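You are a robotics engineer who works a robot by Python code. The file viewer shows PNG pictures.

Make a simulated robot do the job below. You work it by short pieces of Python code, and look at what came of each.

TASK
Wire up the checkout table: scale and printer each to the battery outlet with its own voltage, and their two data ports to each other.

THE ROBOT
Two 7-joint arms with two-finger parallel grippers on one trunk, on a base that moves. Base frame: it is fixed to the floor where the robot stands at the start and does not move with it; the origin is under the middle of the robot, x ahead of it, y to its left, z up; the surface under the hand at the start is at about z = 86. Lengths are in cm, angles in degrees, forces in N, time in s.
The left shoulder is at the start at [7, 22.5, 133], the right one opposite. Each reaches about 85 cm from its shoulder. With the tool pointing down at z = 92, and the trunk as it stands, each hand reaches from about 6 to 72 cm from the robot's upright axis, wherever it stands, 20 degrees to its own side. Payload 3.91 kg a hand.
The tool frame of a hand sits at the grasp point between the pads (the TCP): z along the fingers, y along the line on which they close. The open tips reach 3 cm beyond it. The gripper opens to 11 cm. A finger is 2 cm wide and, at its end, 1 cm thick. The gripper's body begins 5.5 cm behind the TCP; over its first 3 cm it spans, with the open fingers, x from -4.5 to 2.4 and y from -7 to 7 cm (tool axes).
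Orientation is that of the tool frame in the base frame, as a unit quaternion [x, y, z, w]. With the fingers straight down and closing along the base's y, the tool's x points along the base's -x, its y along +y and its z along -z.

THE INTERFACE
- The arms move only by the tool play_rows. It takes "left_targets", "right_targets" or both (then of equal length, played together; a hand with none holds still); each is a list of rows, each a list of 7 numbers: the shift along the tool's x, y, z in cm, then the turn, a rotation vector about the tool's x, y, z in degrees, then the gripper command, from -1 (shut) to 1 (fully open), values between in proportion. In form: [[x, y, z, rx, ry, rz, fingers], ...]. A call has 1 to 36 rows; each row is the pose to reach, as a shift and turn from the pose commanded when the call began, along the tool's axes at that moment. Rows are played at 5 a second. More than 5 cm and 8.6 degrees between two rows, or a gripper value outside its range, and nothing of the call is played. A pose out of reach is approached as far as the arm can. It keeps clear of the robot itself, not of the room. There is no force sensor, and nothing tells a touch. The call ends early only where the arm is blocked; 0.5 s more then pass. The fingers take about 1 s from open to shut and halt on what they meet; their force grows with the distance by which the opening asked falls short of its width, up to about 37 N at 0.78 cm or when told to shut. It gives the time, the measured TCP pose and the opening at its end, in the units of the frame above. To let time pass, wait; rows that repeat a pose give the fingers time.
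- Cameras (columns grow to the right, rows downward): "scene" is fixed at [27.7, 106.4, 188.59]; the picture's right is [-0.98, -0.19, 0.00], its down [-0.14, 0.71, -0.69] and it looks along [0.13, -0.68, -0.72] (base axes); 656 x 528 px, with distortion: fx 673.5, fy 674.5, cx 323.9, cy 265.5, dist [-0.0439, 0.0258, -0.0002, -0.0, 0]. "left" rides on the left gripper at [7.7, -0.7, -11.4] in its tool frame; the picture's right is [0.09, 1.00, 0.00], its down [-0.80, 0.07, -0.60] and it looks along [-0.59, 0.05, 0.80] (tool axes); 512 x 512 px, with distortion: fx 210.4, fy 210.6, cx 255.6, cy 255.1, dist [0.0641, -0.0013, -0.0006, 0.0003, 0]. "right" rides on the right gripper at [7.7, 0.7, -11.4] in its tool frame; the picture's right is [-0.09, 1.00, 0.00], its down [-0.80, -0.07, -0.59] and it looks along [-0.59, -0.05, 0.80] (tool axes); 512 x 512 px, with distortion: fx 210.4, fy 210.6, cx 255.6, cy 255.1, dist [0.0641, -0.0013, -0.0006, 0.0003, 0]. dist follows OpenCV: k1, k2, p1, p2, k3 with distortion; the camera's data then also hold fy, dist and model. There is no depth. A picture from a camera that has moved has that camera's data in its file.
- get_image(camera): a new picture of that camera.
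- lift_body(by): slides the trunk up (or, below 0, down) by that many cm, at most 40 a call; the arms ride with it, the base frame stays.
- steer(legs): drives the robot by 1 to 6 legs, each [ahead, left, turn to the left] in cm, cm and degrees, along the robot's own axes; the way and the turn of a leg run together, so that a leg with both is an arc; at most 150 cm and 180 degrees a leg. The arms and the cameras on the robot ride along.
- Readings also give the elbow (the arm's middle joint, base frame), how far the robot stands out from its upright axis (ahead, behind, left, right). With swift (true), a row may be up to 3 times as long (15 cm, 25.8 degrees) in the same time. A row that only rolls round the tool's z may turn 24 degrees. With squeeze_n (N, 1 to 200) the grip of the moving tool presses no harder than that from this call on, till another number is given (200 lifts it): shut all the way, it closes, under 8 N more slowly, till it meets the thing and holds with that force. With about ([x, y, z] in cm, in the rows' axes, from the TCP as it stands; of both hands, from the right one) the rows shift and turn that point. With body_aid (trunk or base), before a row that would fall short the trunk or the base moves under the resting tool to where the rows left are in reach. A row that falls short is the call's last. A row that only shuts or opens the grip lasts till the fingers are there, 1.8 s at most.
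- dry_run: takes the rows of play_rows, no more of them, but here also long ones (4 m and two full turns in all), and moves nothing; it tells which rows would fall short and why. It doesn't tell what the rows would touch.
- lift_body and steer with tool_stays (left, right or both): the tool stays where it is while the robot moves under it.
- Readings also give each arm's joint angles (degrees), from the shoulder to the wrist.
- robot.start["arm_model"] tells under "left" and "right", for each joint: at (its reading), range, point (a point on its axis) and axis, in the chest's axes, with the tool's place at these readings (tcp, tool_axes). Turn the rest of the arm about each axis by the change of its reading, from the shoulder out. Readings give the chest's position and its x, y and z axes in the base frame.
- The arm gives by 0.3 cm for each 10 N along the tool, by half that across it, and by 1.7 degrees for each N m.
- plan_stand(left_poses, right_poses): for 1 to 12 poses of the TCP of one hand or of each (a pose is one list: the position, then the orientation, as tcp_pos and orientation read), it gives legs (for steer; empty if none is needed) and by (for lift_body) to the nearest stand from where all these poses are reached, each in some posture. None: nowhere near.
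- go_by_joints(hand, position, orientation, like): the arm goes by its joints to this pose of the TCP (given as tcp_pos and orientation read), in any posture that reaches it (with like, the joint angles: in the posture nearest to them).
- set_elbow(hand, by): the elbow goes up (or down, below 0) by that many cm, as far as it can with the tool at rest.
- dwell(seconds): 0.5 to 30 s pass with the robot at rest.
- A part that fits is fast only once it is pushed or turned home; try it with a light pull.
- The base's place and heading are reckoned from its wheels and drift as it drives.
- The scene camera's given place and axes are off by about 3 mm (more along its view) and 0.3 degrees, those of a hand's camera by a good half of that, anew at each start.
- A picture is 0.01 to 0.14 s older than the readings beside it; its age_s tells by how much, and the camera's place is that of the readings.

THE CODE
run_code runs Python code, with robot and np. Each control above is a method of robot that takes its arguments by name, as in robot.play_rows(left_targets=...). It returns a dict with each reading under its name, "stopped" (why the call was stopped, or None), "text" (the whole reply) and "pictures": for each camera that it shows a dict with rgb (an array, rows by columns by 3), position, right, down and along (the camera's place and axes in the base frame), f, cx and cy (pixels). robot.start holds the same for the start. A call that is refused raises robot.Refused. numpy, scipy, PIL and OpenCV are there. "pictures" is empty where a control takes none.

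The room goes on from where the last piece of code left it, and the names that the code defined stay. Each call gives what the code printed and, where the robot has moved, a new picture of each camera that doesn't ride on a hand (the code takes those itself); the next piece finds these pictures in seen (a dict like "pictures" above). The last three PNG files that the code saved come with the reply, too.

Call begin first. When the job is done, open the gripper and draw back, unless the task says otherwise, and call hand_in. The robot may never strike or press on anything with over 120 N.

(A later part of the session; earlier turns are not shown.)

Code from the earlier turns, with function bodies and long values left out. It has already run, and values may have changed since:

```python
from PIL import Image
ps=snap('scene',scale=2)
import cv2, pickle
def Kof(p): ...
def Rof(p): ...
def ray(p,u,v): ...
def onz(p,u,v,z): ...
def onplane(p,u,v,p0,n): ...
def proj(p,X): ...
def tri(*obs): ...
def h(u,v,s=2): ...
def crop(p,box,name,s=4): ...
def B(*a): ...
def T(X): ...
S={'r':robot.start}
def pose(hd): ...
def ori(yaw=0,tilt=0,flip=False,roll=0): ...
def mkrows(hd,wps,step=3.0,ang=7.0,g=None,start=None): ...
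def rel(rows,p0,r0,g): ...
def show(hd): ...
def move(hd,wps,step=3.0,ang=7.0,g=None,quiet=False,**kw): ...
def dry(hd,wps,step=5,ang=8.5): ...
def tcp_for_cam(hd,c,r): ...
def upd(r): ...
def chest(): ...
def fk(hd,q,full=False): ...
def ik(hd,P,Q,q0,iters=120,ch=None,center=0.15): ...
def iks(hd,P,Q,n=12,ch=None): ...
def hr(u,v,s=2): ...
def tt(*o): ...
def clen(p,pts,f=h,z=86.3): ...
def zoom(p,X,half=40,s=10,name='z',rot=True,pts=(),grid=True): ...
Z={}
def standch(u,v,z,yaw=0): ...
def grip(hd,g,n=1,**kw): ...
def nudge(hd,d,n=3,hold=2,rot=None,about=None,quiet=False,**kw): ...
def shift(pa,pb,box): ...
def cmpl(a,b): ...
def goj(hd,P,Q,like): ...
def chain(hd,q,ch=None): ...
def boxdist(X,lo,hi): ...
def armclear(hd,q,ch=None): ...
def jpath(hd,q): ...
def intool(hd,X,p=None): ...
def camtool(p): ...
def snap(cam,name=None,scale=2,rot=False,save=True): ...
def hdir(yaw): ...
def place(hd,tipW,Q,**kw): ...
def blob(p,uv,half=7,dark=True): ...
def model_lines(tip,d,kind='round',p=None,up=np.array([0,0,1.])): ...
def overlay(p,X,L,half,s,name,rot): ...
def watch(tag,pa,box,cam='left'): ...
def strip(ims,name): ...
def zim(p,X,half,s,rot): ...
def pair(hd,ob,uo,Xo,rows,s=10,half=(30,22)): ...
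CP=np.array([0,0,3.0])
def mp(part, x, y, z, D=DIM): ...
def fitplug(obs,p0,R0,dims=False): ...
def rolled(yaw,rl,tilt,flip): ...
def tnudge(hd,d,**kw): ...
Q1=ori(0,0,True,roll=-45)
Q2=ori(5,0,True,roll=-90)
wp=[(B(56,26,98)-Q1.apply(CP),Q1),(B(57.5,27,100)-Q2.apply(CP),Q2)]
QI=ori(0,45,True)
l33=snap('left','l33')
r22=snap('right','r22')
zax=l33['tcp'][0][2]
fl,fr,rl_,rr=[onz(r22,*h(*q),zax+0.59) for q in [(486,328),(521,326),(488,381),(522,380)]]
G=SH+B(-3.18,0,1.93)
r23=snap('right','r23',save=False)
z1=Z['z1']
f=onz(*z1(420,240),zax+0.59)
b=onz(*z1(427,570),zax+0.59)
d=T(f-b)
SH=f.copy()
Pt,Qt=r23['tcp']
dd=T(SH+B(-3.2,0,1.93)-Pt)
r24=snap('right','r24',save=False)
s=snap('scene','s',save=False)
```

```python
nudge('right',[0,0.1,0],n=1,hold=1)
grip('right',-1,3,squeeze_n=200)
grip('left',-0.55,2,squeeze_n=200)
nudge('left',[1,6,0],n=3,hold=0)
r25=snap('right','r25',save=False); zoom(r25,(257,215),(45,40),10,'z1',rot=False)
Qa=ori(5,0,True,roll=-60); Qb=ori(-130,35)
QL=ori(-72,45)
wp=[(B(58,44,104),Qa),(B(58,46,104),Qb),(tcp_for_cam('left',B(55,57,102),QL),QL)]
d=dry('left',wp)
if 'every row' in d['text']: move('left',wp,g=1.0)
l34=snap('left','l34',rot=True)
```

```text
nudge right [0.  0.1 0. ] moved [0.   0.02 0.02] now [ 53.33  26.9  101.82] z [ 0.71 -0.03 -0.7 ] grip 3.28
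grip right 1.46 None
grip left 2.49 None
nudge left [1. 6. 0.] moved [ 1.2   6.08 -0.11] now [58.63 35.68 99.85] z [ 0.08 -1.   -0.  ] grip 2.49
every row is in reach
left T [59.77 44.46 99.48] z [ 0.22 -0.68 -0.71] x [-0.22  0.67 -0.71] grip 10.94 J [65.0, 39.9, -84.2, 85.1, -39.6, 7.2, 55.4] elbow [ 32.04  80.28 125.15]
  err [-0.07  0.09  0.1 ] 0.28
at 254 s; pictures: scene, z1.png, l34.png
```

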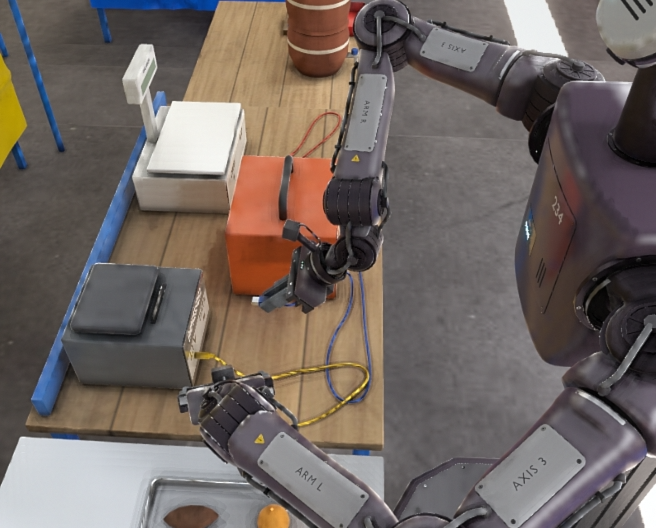

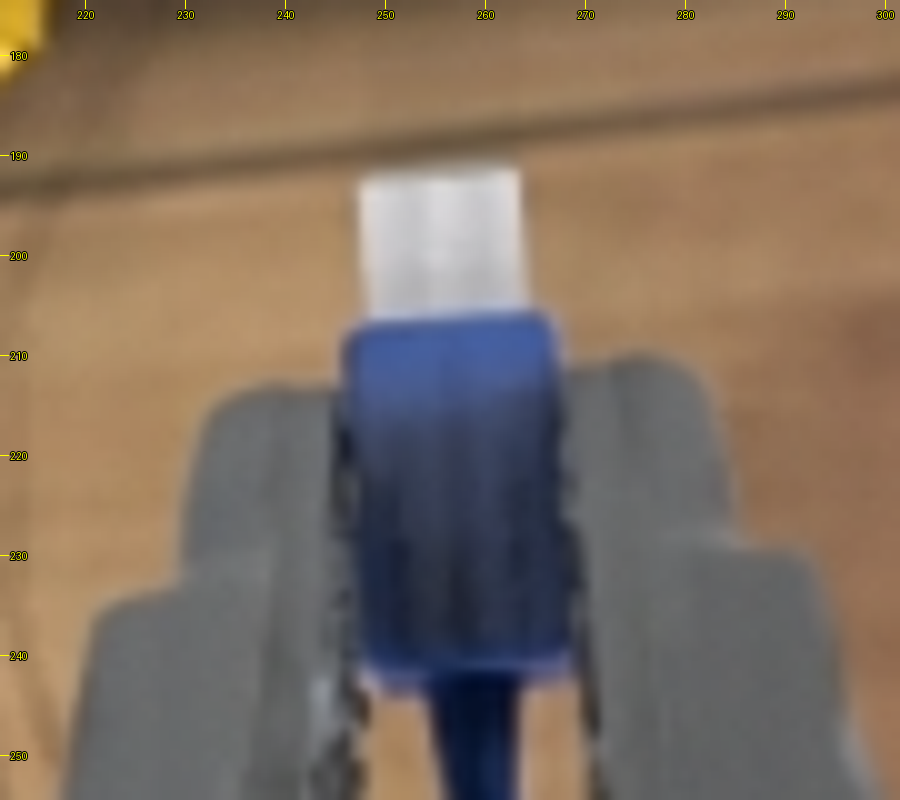

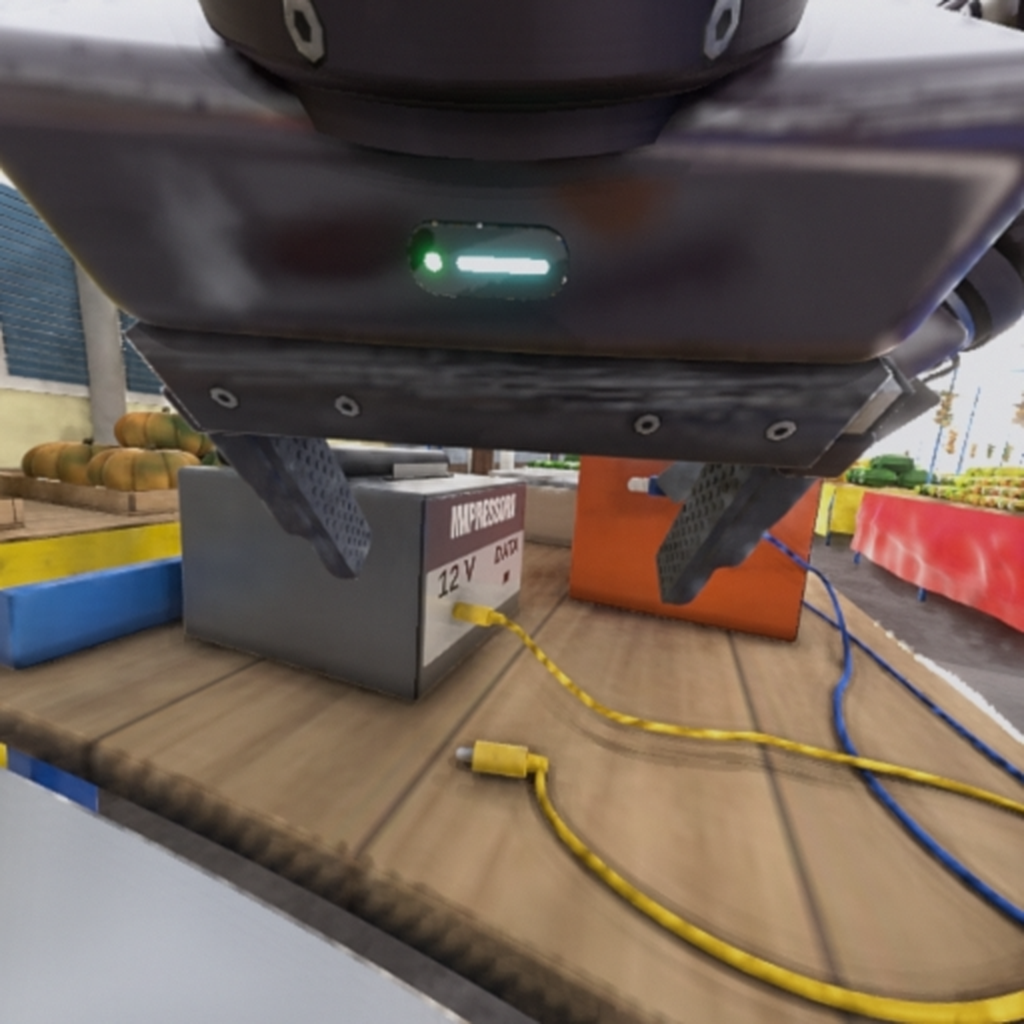

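```python
tipX,e=tri((r25,255.4,191.6),(l34,*hr(628,485))); print(T(tipX),e)
TIP=intool('right',tipX,r25); print(TIP)
SOCK,e=tri((r22,*h(558,248)),(l34,*hr(506,577))); print(T(SOCK),e)
QI=ori(0,45,True)
move('right',[(SOCK+B(-5,1,3)-QI.apply(TIP),QI),(SOCK+B(-2,0,0)-QI.apply(TIP),QI)],step=1.5)
QL=ori(-74,45)
move('left',[(tcp_for_cam('left',B(56.5,53,98),QL),QL)],step=2)
print('clear',armclear('right',S['r']['right_joint angles']))
l35=snap('left','l35',rot=True); r26=snap('right','r26',save=False)
zoom(r26,(257,200),(45,45),10,'z1',rot=False); zoom(l35,SOCK-hdir(0)*2.5,(32,22),16,'z2')
```

```text
[ 57.95  26.56 100.05] [0.08 0.08]
[1.99 0.14 4.62]
[68.06 22.88 90.62] [0.05 0.05]
right T [61.4  23.04 92.52] z [ 0.71  0.01 -0.71] x [ 0.71 -0.    0.71] grip 1.46 J [82.2, 38.2, -126.2, 95.8, -15.9, -44.7, -49.7] elbow [ 35.29   0.36 130.91]
  err [0.02 0.02 0.03] 0.4
left T [60.81 40.14 95.25] z [ 0.2  -0.68 -0.7 ] x [-0.19  0.68 -0.71] grip 10.94 J [62.4, 29.7, -85.9, 73.9, -36.7, 7.7, 51.3] elbow [ 33.71  75.75 123.16]
  err [-0.09 -0.07 -0.13] 0.35
clear 10.0
at 258 s; pictures: scene, l35.png, z1.png, z2.png
```

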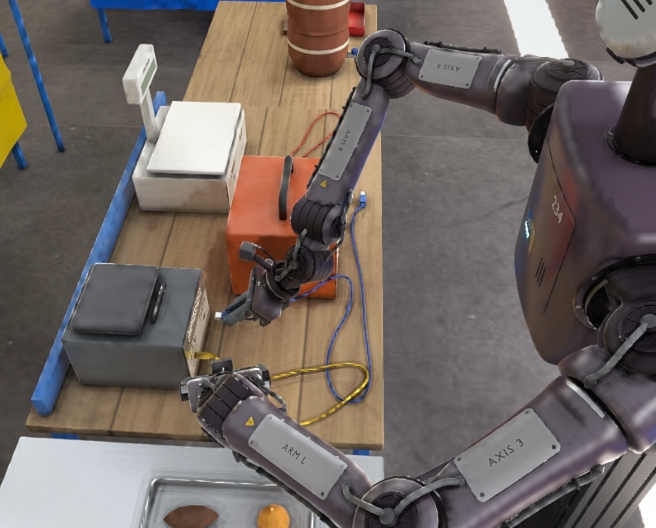

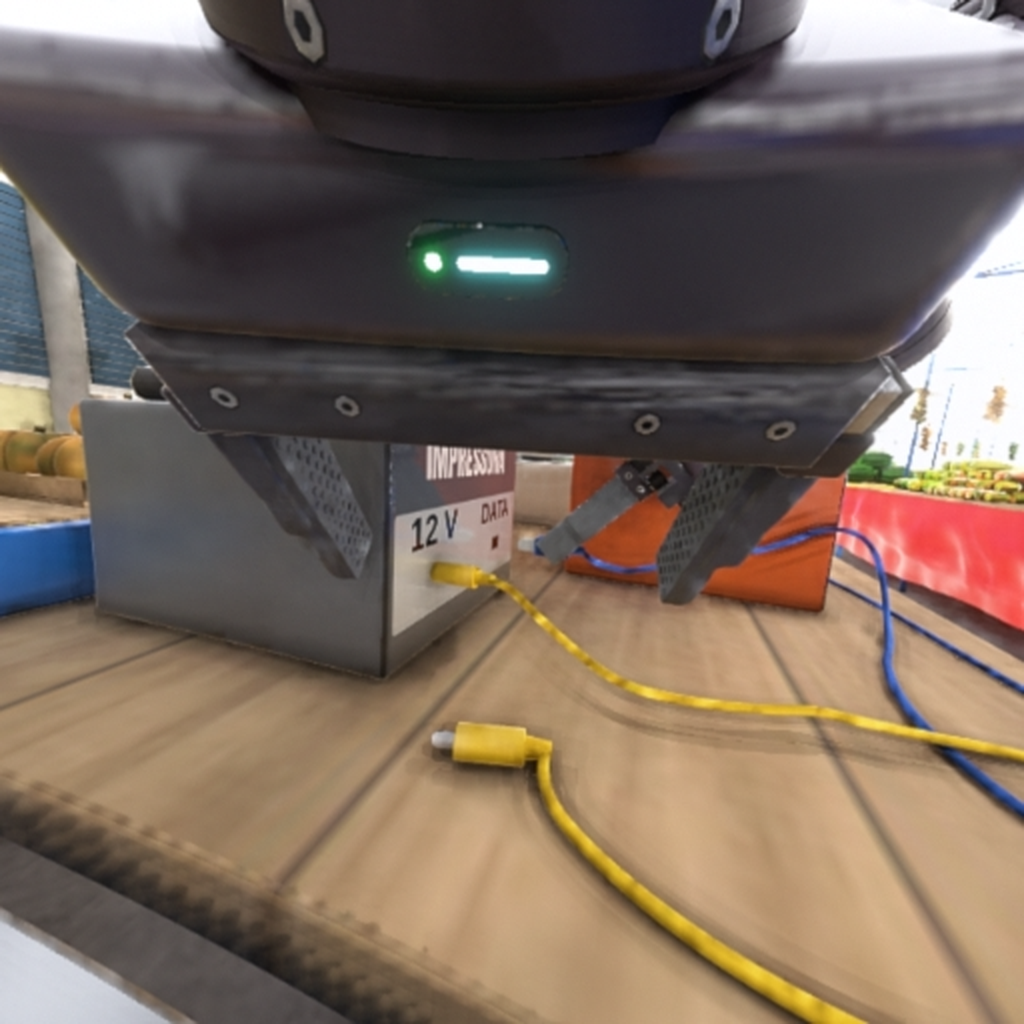

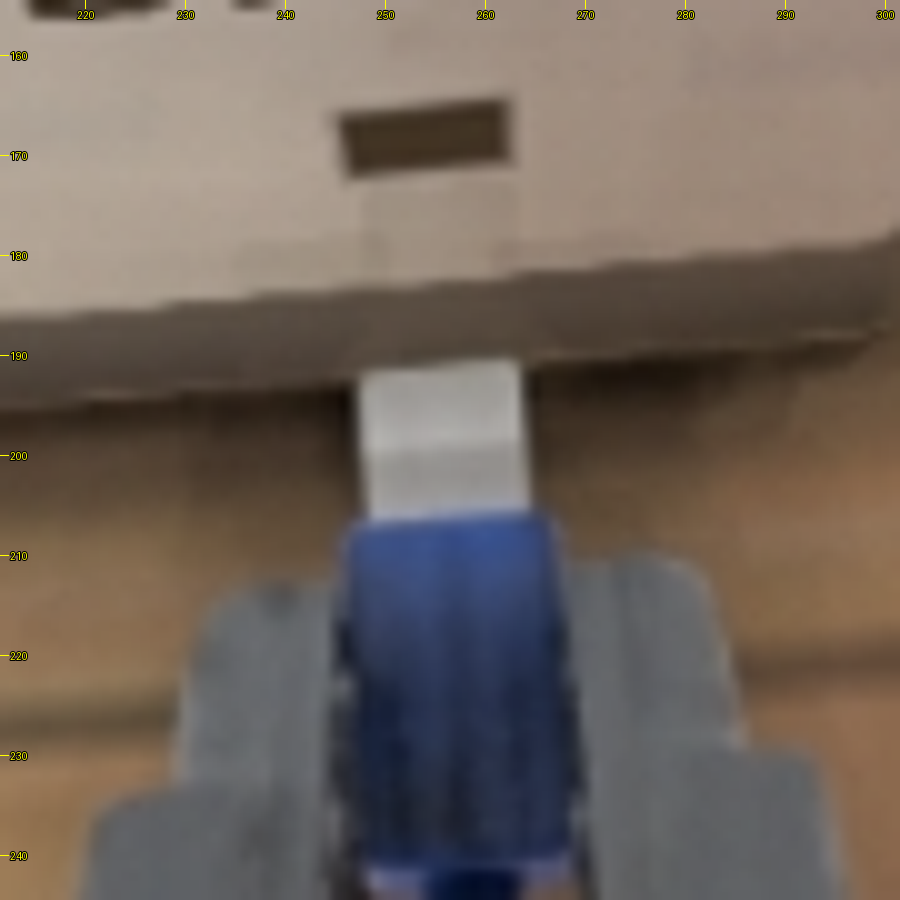

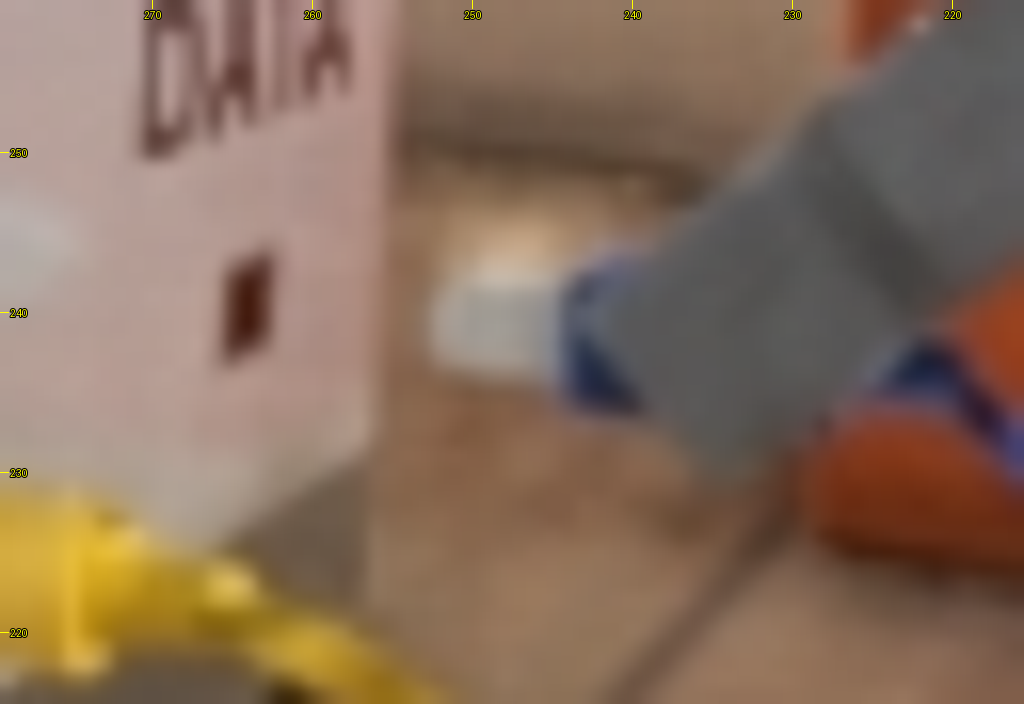

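```python
z1,z2=Z['z1'],Z['z2']
sr=blob(r26,z1(426,138)[1:],(12,7)); sl=blob(l35,z2(248,308)[1:],(4,6))
SOCK,e=tri(sr,sl); print(T(SOCK),e)
def tipfrom(oa,ob,offa,offb):
    A=np.zeros((3,3));b=np.zeros(3)
    for o,off in((oa,offa),(ob,offb)):
        c,d=ray(*o); c=c-off; M=np.eye(3)-np.outer(d,d); A+=M; b+=M@c
    return np.linalg.solve(A,b)
tipX=tipfrom(z1(440,366),z2(432,322),B(0,0,0.22),B(0,0.62,0)); print(T(tipX),'delta',T(SOCK-tipX))
a=T(onz(*z1(440,366),tipX[2]+.4)); b=T(onz(*z1(470,862),tipX[2]+.5)); print('plug yaw',np.degrees(np.arctan2(a[1]-b[1],a[0]-b[0])))
a=T(onz(*z1(5,318),87.6)); b=T(onz(*z1(870,243),87.6)); print('face yaw',np.degrees(np.arctan2(b[0]-a[0],a[1]-b[1])),a,b)
BOX=[(0.2,1.3,1.24,0.85),(1.3,3.85,1.55,1.18)]
overlay(l35,tipX,model_lines(tipX,hdir(0),BOX),(30,20),16,'z2',True)
overlay(r26,(257,205),model_lines(tipX,hdir(0),BOX),(45,45),10,'z1',False)
```

```text
[68.04 22.91 90.62] [0.13 0.13]
[65.94 22.9  90.88] delta [ 2.1   0.01 -0.26]
plug yaw -0.18819721593641822
face yaw -0.3989818644540492 [68.3  27.06 87.6 ] [68.24 19.01 87.6 ]
at 258 s; pictures: z2.png, z1.png
```

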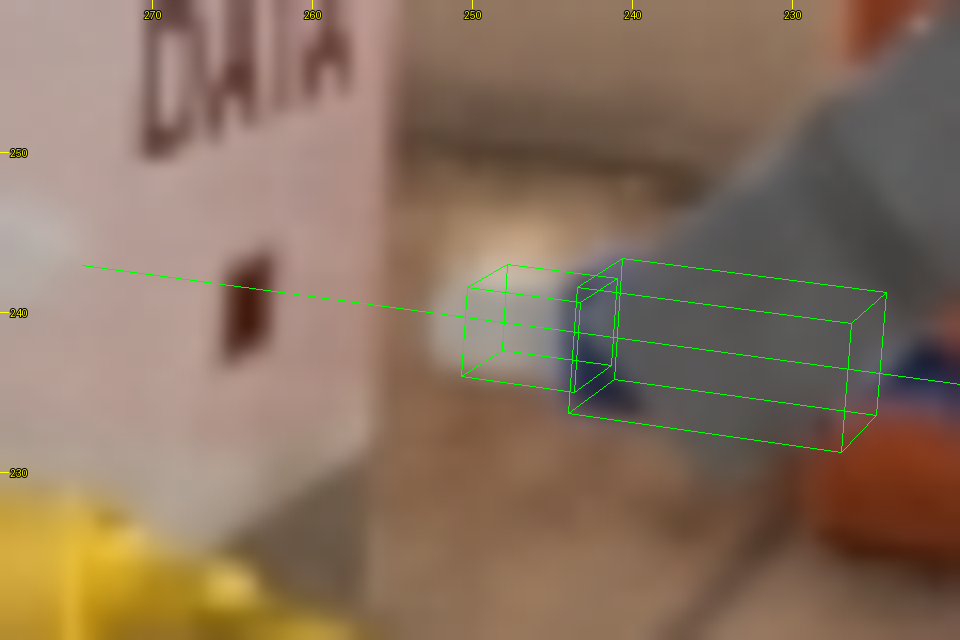

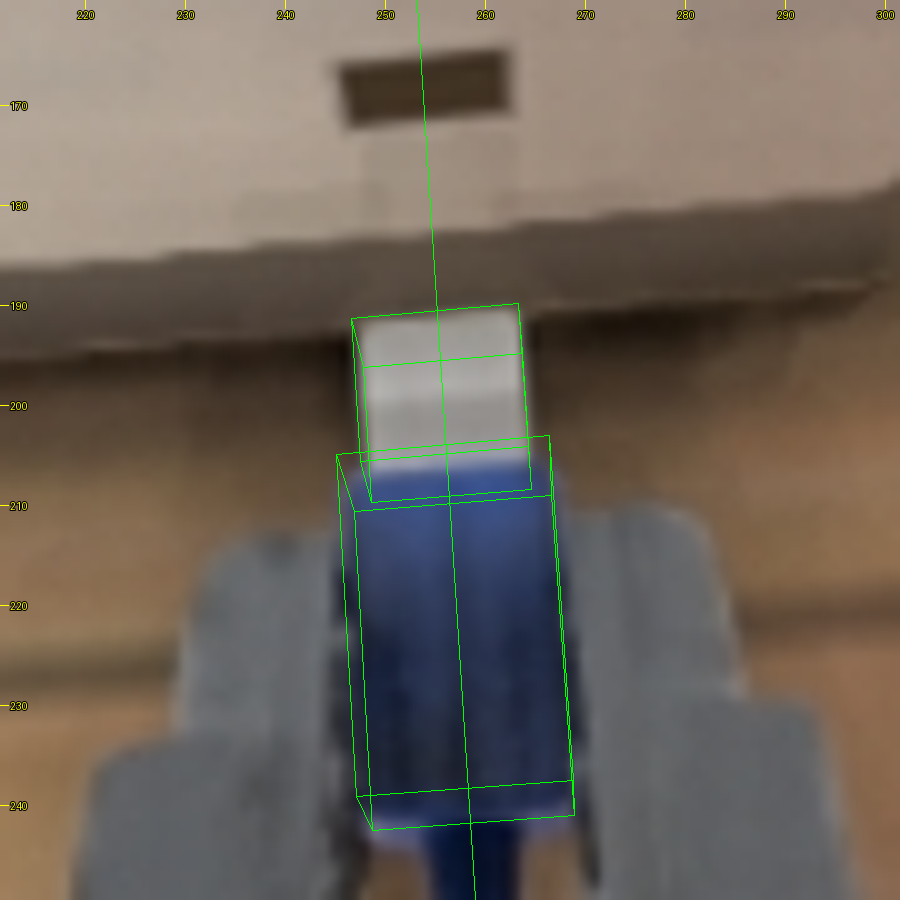

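```python
nudge('right',[1.65,0.0,-0.22],n=3,hold=3)
l36=snap('left','l36',save=False); r27=snap('right','r27',save=False)
zoom(r27,(256,197),(24,20),18,'z1',rot=False); zoom(l36,SOCK-hdir(0)*1.0,(22,16),20,'z2')
```

```text
nudge right [ 1.65 -0.   -0.22] moved [ 1.75  0.04 -0.07] now [63.13 23.05 92.49] z [ 0.71  0.   -0.71] grip 1.46
at 259 s; pictures: scene, z1.png, z2.png
```

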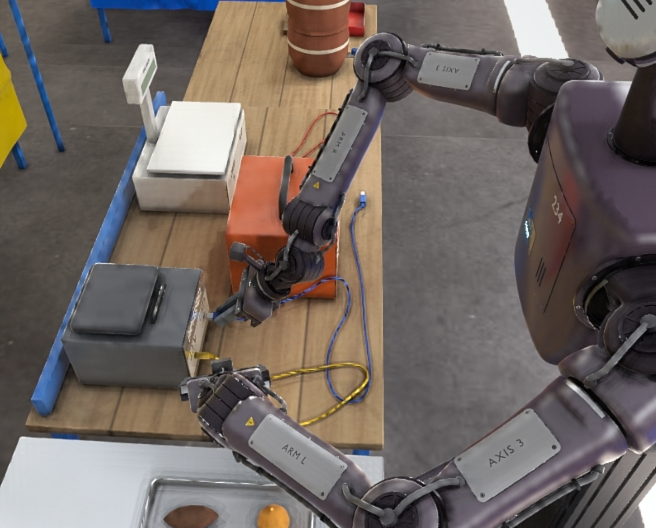

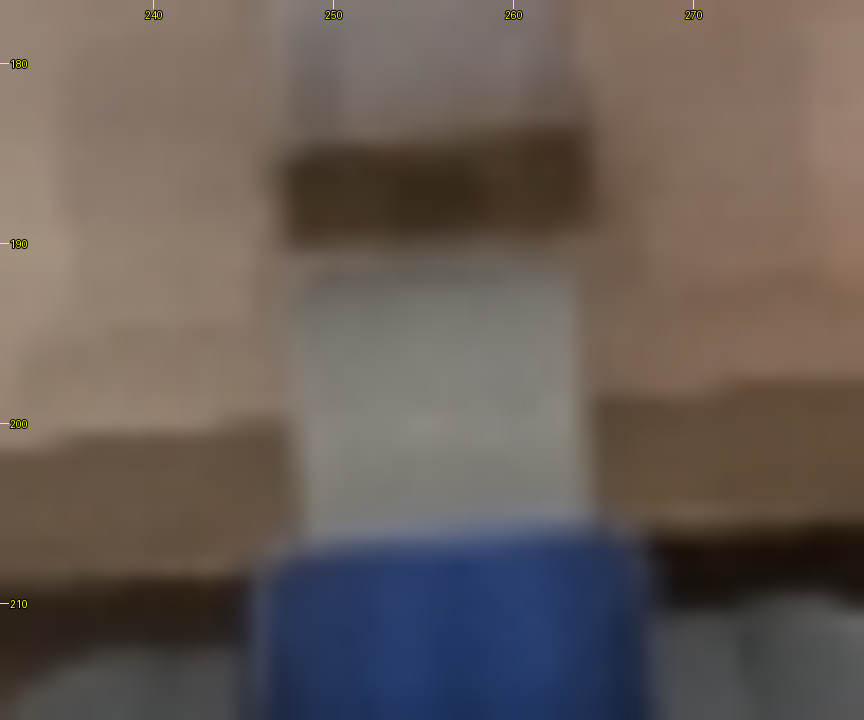

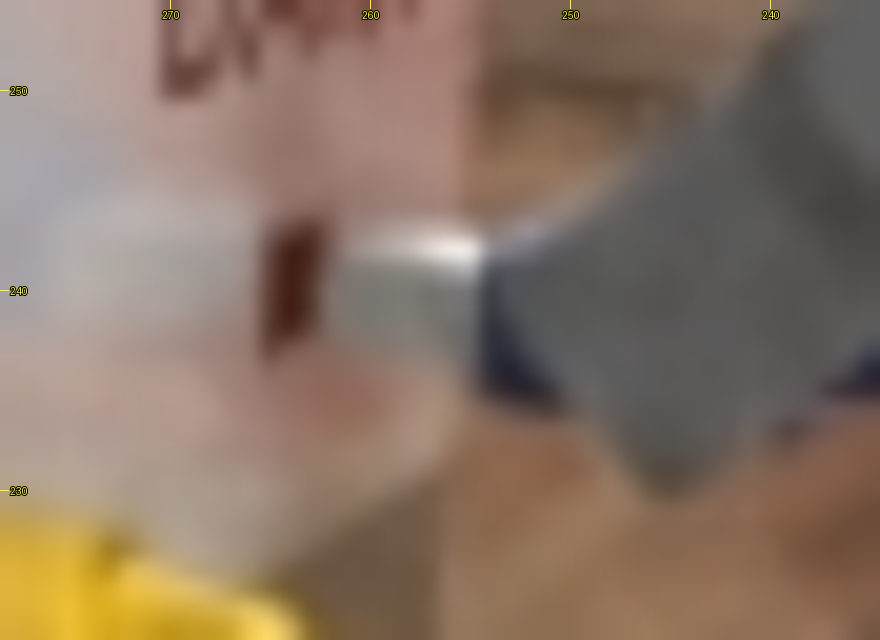

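```python
rows=[]
nudge('right',[0.15,-0.04,-0.03],n=1,hold=2)
for i,d in enumerate([0.7,0.6]):
    nudge('right',[d,0,0],n=3,hold=3); a,b=pair('right','left',(256,200),(258,240),rows); print(shift(l36,b,(285,195,325,275)))
Image.fromarray(np.vstack(rows)).save('z1.png')
```

```text
nudge right [ 0.15 -0.04 -0.03] moved [ 0.04 -0.02 -0.15] now [63.17 23.04 92.34] z [ 0.71  0.   -0.71] grip 1.46
nudge right [ 0.7 -0.   0. ] moved [0.62 0.04 0.  ] now [63.79 23.07 92.34] z [ 0.71  0.   -0.71] grip 1.46
(array([ 0.3 , -0.09]), 0.996)
nudge right [0.6 0.  0. ] moved [0.57 0.08 0.02] now [64.35 23.15 92.36] z [ 0.7   0.01 -0.71] grip 1.46
(array([ 0.34, -0.17]), 0.993)
at 262 s; pictures: scene, z1.png
```

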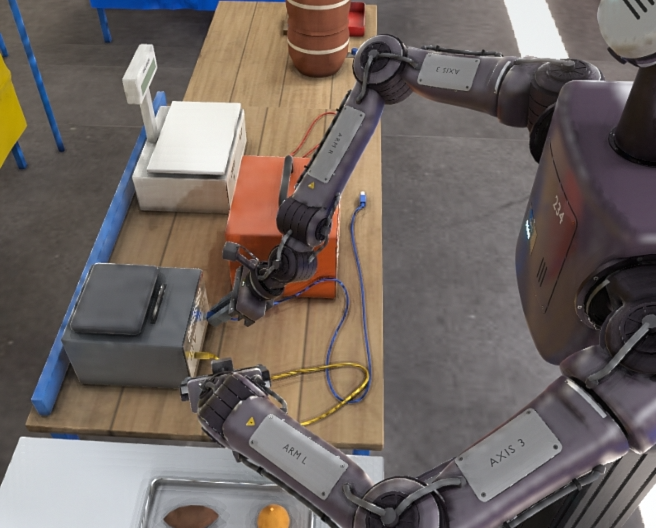

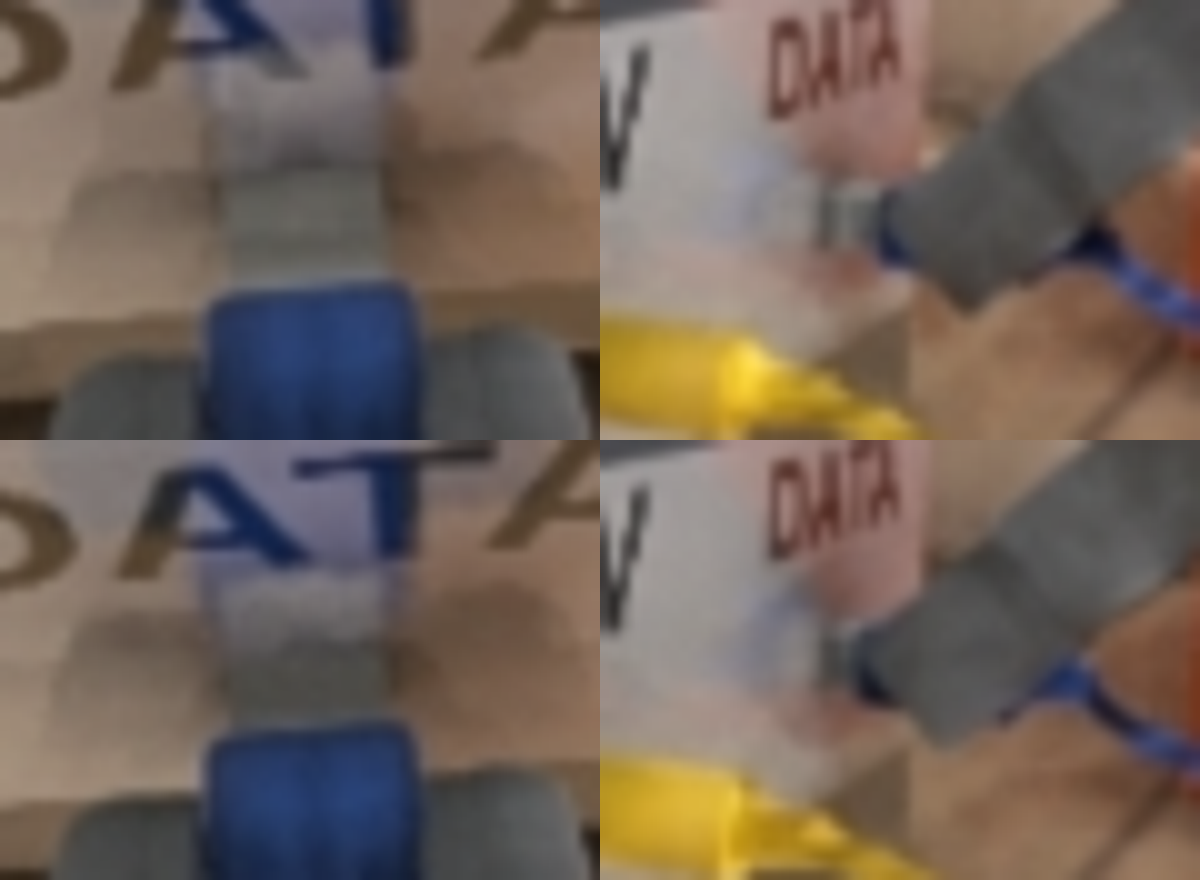

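```python
rows=[]
for i,d in enumerate([0.7,0.5]):
    nudge('right',[d,0,0],n=3,hold=3); a,b=pair('right','left',(256,200),(258,240),rows); print(shift(l36,b,(285,195,325,275)),S['r']['chest axes'][2])
Image.fromarray(np.vstack(rows)).save('z1.png')
```

```text
nudge right [ 0.7 -0.   0. ] moved [ 0.44 -0.2   0.02] now [64.79 22.95 92.38] z [ 0.7   0.   -0.71] grip 1.46
(array([ 0.51, -0.35]), 0.994) [0.0031, 0.0003, 1.0]
nudge right [ 0.5 -0.   0. ] moved [0.02 0.01 0.02] now [64.81 22.96 92.4 ] z [ 0.7   0.01 -0.71] grip 1.46
(array([ 1.28, -0.68]), 0.991) [0.0012, -0.0001, 1.0]
at 265 s; pictures: scene, z1.png
```

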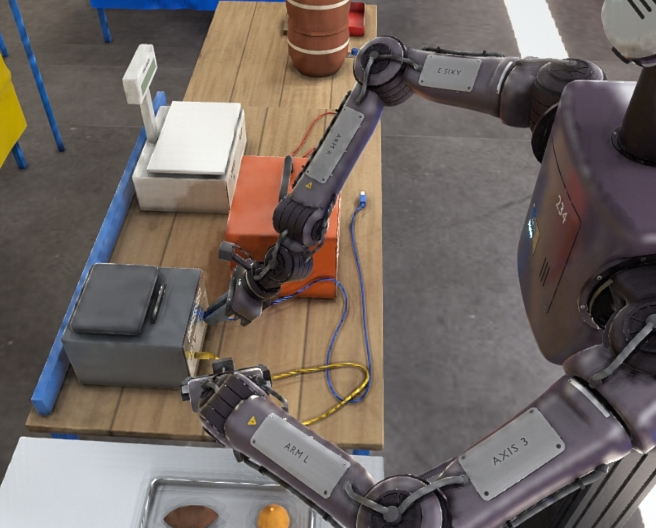

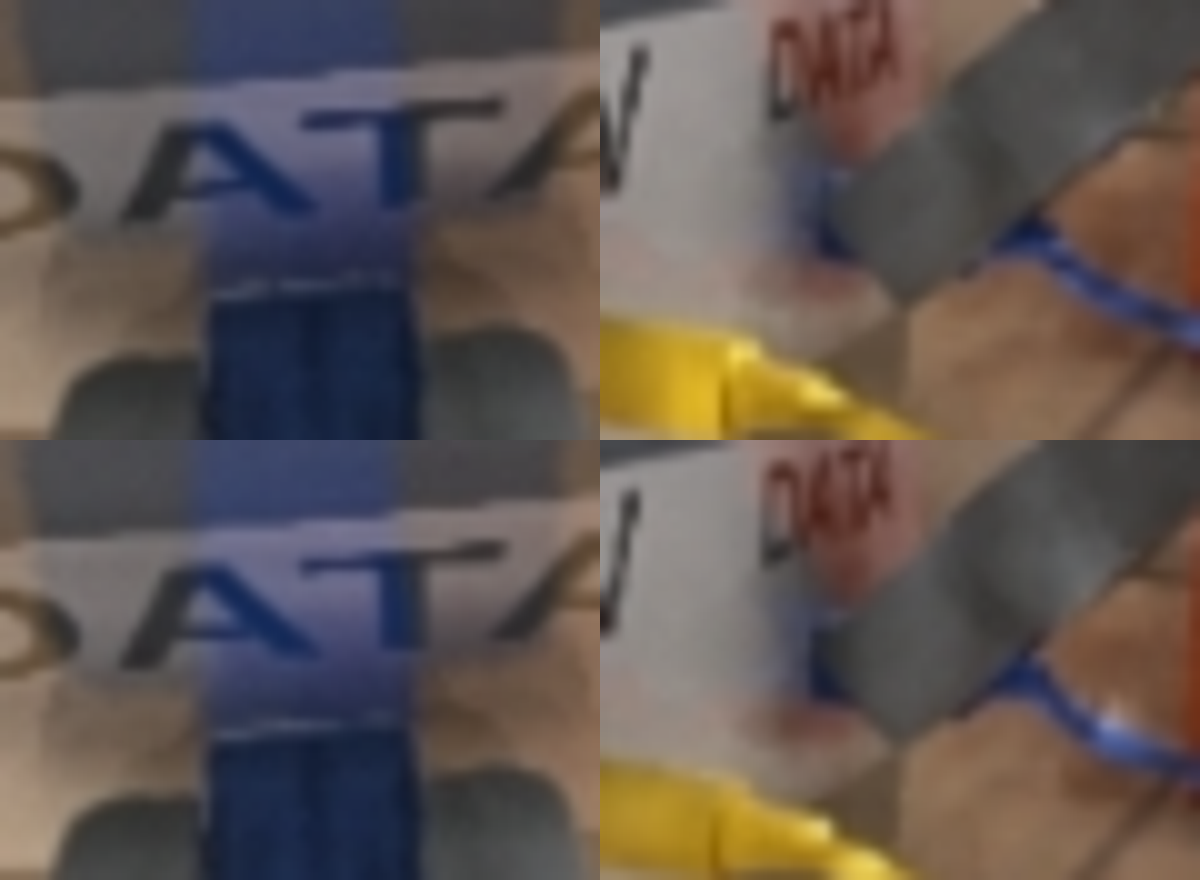

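```python
rows=[]
nudge('right',[-0.8,0,0],n=2,hold=2)
grip('right',-1,2,squeeze_n=3)
a,b=pair('right','left',(256,200),(258,240),rows)
nudge('right',[-0.8,0,0],n=5,hold=2); a,b=pair('right','left',(256,200),(258,240),rows); print(shift(l36,b,(285,195,325,275)))
Image.fromarray(np.vstack(rows)).save('z1.png')
```

```text
nudge right [-0.8 -0.   0. ] moved [-0.01  0.01 -0.03] now [64.8  22.97 92.37] z [ 0.71  0.   -0.71] grip 1.46
grip right 1.54 None
nudge right [-0.8 -0.   0. ] moved [-0.21  0.06  0.24] now [64.58 23.02 92.59] z [ 0.71  0.01 -0.7 ] grip 1.56
(array([-0.61,  0.37]), 0.991)
at 268 s; pictures: scene, z1.png
```

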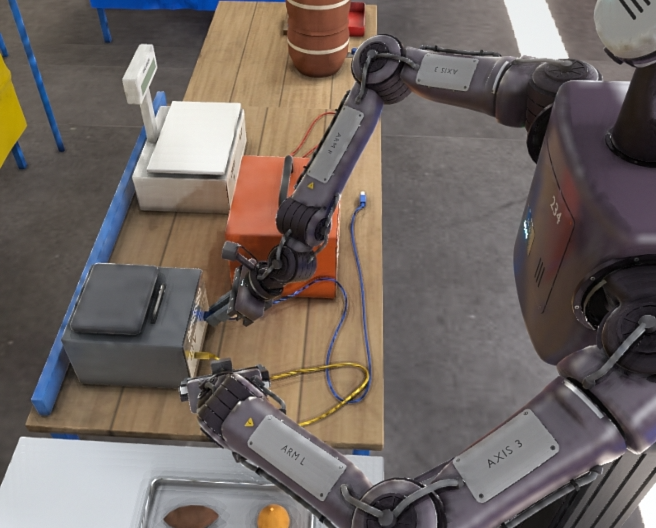

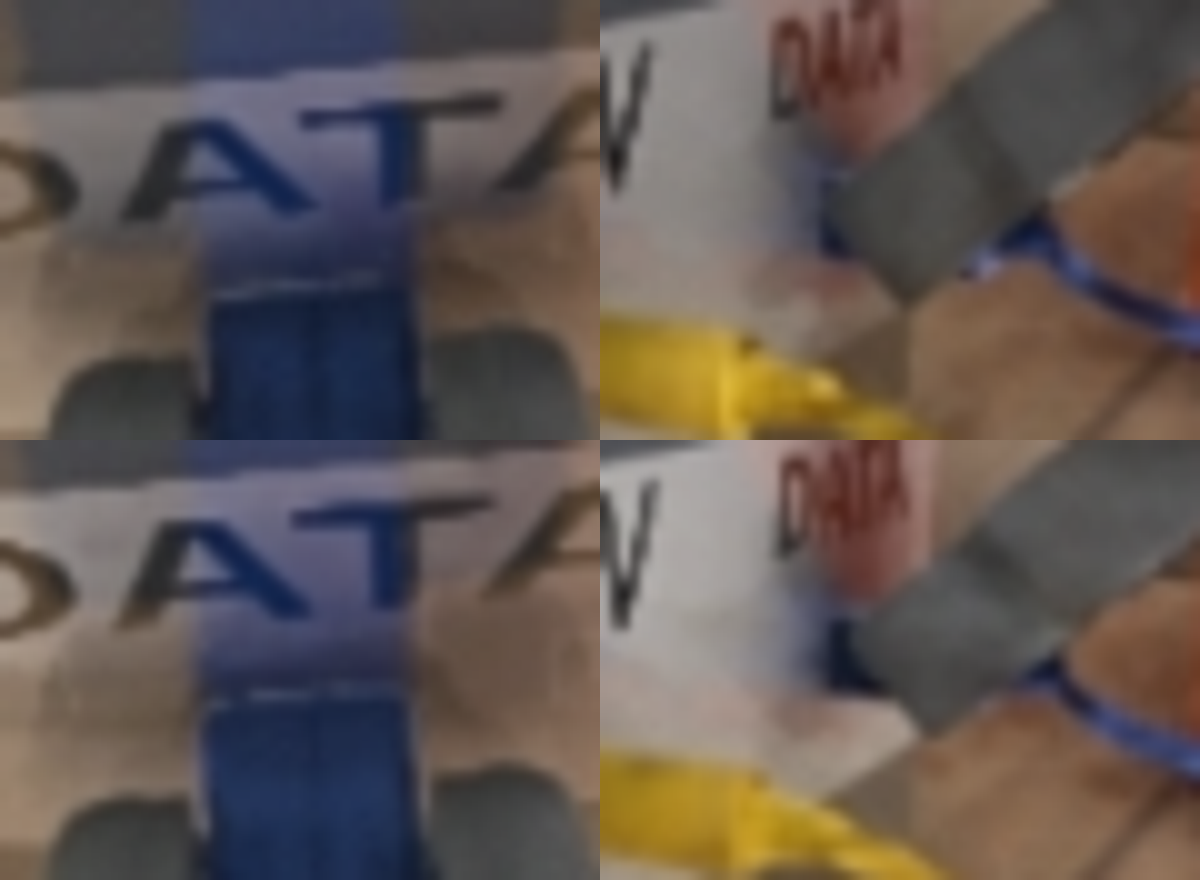

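```python
grip('right',-0.35,2,squeeze_n=200)
nudge('right',[-1.5,0,5],n=3,hold=0)
move('left',[(tcp_for_cam('left',B(48,66,110),QL),QL)],quiet=True)
move('right',[(B(58,27.4,101),QI)],g=0.9)
r28=snap('right','r28'); s9=snap('scene','s9',save=False)
a=zim(ps,(170,232),(70,62),5,False); b=zim(s9,(136,326),(80,68),5,False)
zoom(ps,(170,232),(70,62),7,'z1',rot=False); zoom(s9,(136,326),(80,68),7,'z2',rot=False)
```

```text
grip right 3.58 None
nudge right [-1.5  0.   5. ] moved [-1.51 -0.18  5.03] now [62.7  22.84 97.37] z [ 0.71  0.01 -0.71] grip 3.58
right T [ 58.07  27.53 101.11] z [ 0.71 -0.01 -0.7 ] x [ 0.7  -0.    0.71] grip 10.43 J [85.9, 39.2, -113.1, 109.4, -43.2, -52.9, -33.6] elbow [ 35.27  -0.13 132.64]
  err [0.07 0.13 0.11] 0.75
at 274 s; pictures: scene, r28.png, z1.png, z2.png
```

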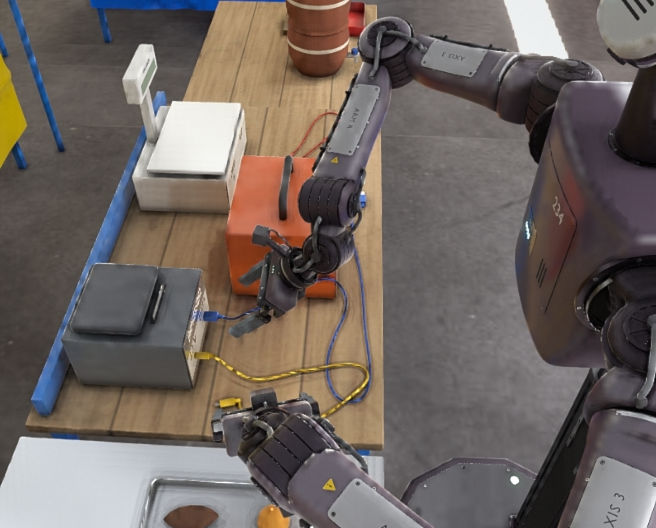

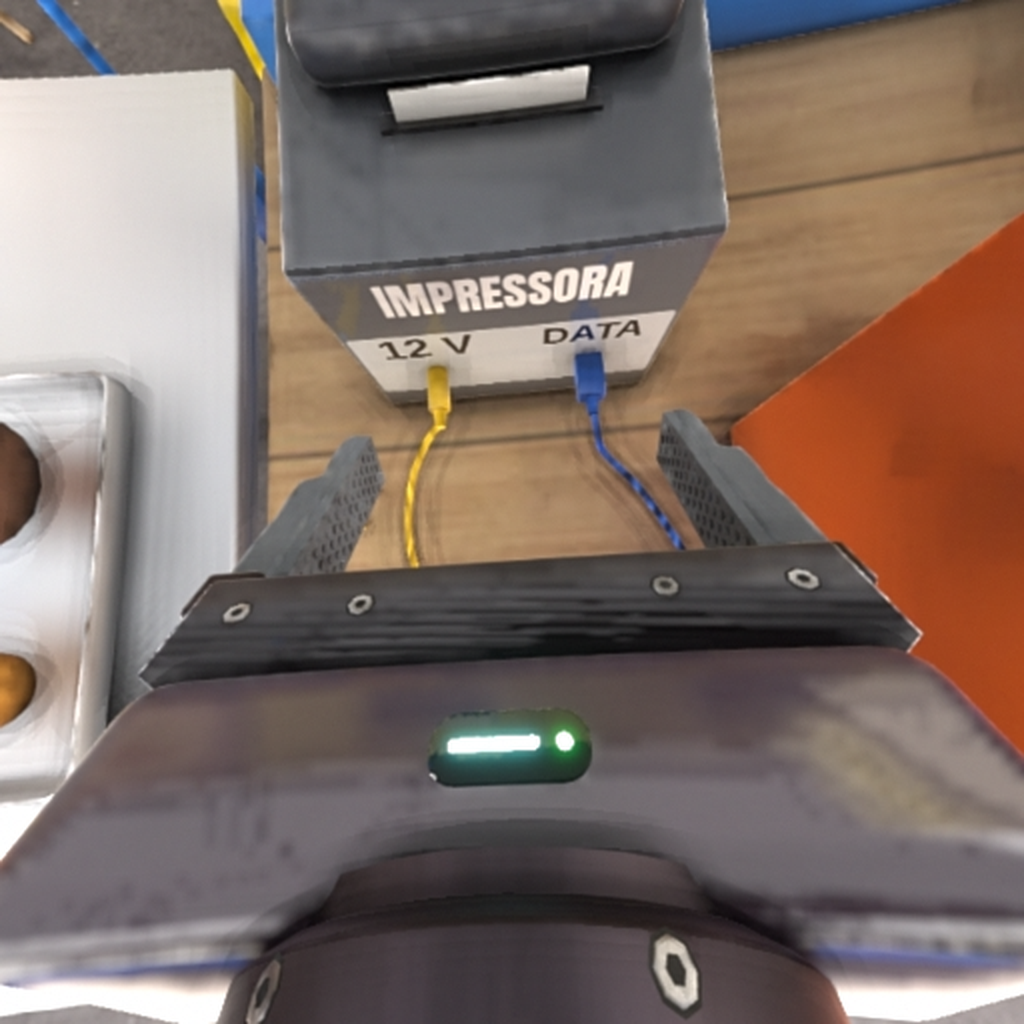

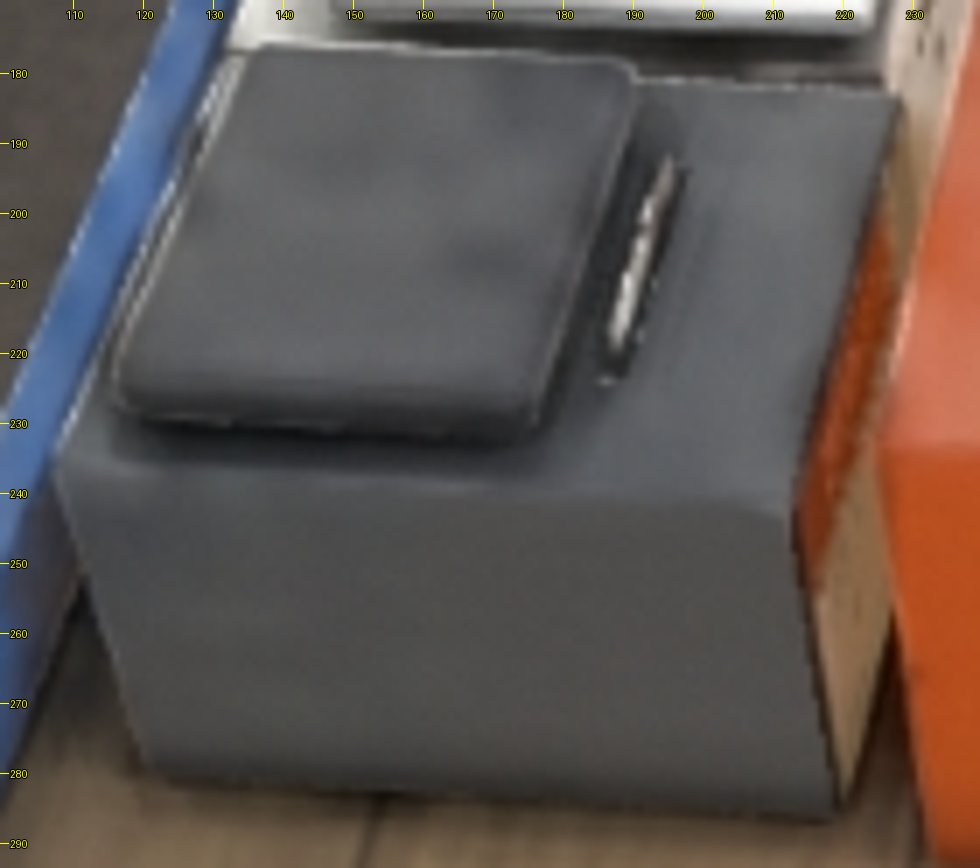

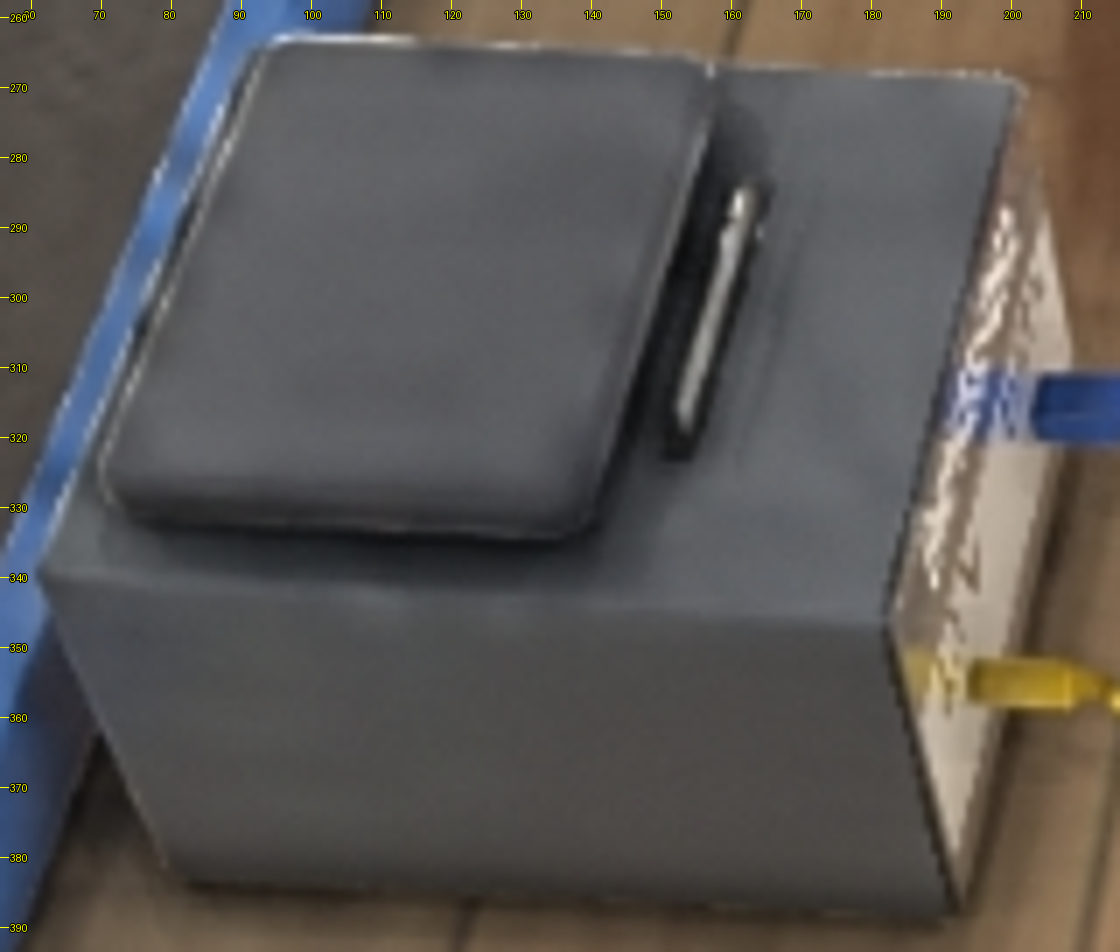

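```python
z1,z2=Z['z1'],Z['z2']
PR0=np.array([T(onz(*z1(*q),z)) for q,z in [((797,510),99.1),((54,463),99.1),((901,97),99.1),((843,818),86)]]); print(PR0)
PR1=np.array([T(onz(*z2(*q),z)) for q,z in [((888,622),99.1),((40,575),99.1),((1022,82),99.1),((962,912),86)]]); print(PR1-PR0)
a=T(onz(r28,*h(392,404),86.1)); b=T(onz(r28,*h(638,385),86.1)); print(a,b)
a=T(onz(r28,*h(285,276),99.1)); b=T(onz(r28,*h(728,231),99.1)); print(a,b)
print('rail',T(onz(r28,*h(800,34),86.1)),T(onz(r28,*h(715,52),86.1)))
```

```text
[[67.63 11.5  99.1 ]
 [88.43 10.77 99.1 ]
 [67.49 -6.08 99.1 ]
 [67.92 10.98 86.  ]]
[[ 1.02 24.62  0.  ]
 [ 0.8  25.16  0.  ]
 [ 1.13 24.66  0.  ]
 [ 0.94 24.59 -0.  ]]
[68.15 36.2  86.1 ] [67.87 18.77 86.1 ]
[67.98 36.07 99.1 ] [67.85 18.58 99.1 ]
rail [92.44  5.13 86.1 ] [92.29 10.94 86.1 ]
at 274 s; pictures: none, as the robot has not moved
```

```python
move('right',[(B(64.2,27.35,95.6),ori(-0.5,45,True))],step=1.5)
u0=T(pose('right')[0])[0]
nudge('right',[3.4,0,0],n=10,hold=2)
s10=snap('scene','s10',save=False)
def pshift(sa,sb,pts=((62,340,99.1),(183,346,99.1))):
    out=[]
    for u,v,z in pts:
        u,v=int(u),int(v); t=sa['rgb'][v-12:v+12,u-12:u+12]; w=sb['rgb'][v-40:v+40,u-40:u+40]
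        m=cv2.matchTemplate(w,t,cv2.TM_CCOEFF_NORMED); _,mx,_,loc=cv2.minMaxLoc(m); du,dv=loc[0]-28,loc[1]-28
        out.append((T(onz(sb,u+du,v+dv,z)-onz(sa,u,v,z)).round(2),round(mx,2)))
    return out
print(pshift(s9,s10,((156,305,100),(138,331,100),(75,330,100))))
```

```text
right T [64.06 27.38 95.63] z [ 0.71 -0.   -0.71] x [ 0.71 -0.01  0.71] grip 10.43 J [82.3, 32.5, -118.1, 92.0, -27.9, -44.5, -44.0] elbow [ 37.01   2.51 130.99]
  err [-0.14  0.03  0.03] 0.29
nudge right [ 3.4 -0.   0. ] moved [ 2.64  0.26 -0.34] now [66.7  27.64 95.29] z [ 0.7  -0.   -0.72] grip 10.43
[(array([ 1.49, -0.37,  0.  ]), 0.94), (array([1.34, 0.08, 0.  ]), 0.91), (array([1.35, 0.08, 0.  ]), 0.8)]
at 278 s; pictures: scene
```

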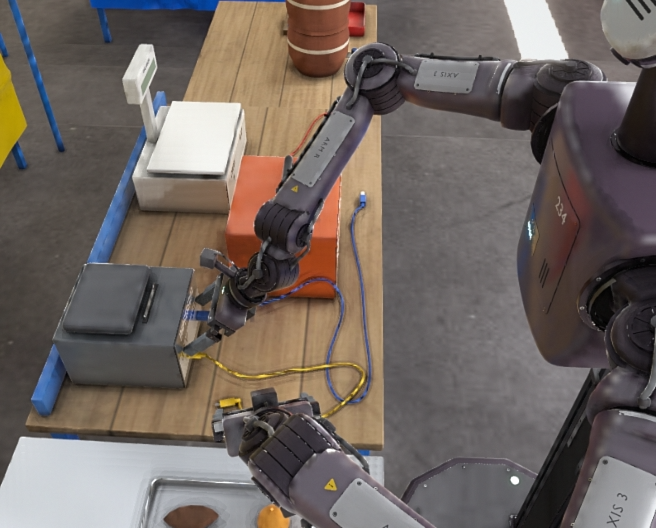

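```python
nudge('right',[1.4,0,0],n=5,hold=2)
nudge('right',[-3,0,0],n=3,hold=1)
nudge('right',[-4,0,10],n=4,hold=1)
s10=snap('scene','s10',save=False); r29=snap('right','r29')
print(pshift(s9,s10,((156,305,100),(138,331,100),(75,330,100))))
zoom(s10,(126,326),(80,68),7,'z2',rot=False)
```

```text
nudge right [ 1.4 -0.   0. ] moved [ 1.44 -0.   -0.06] now [68.15 27.63 95.23] z [ 0.7   0.   -0.72] grip 10.43
nudge right [-3.  0.  0.] moved [-2.1  -0.13  0.13] now [66.05 27.5  95.36] z [ 0.71 -0.   -0.71] grip 10.43
nudge right [-4.  0. 10.] moved [-4.27 -0.13  9.92] now [ 61.78  27.37 105.28] z [ 0.71  0.   -0.71] grip 10.43
[(array([ 2.92, -1.9 ,  0.  ]), 0.92), (array([ 2.74, -0.05,  0.  ]), 0.93), (array([2.03, 0.12, 0.  ]), 0.78)]
at 282 s; pictures: scene, r29.png, z2.png
```

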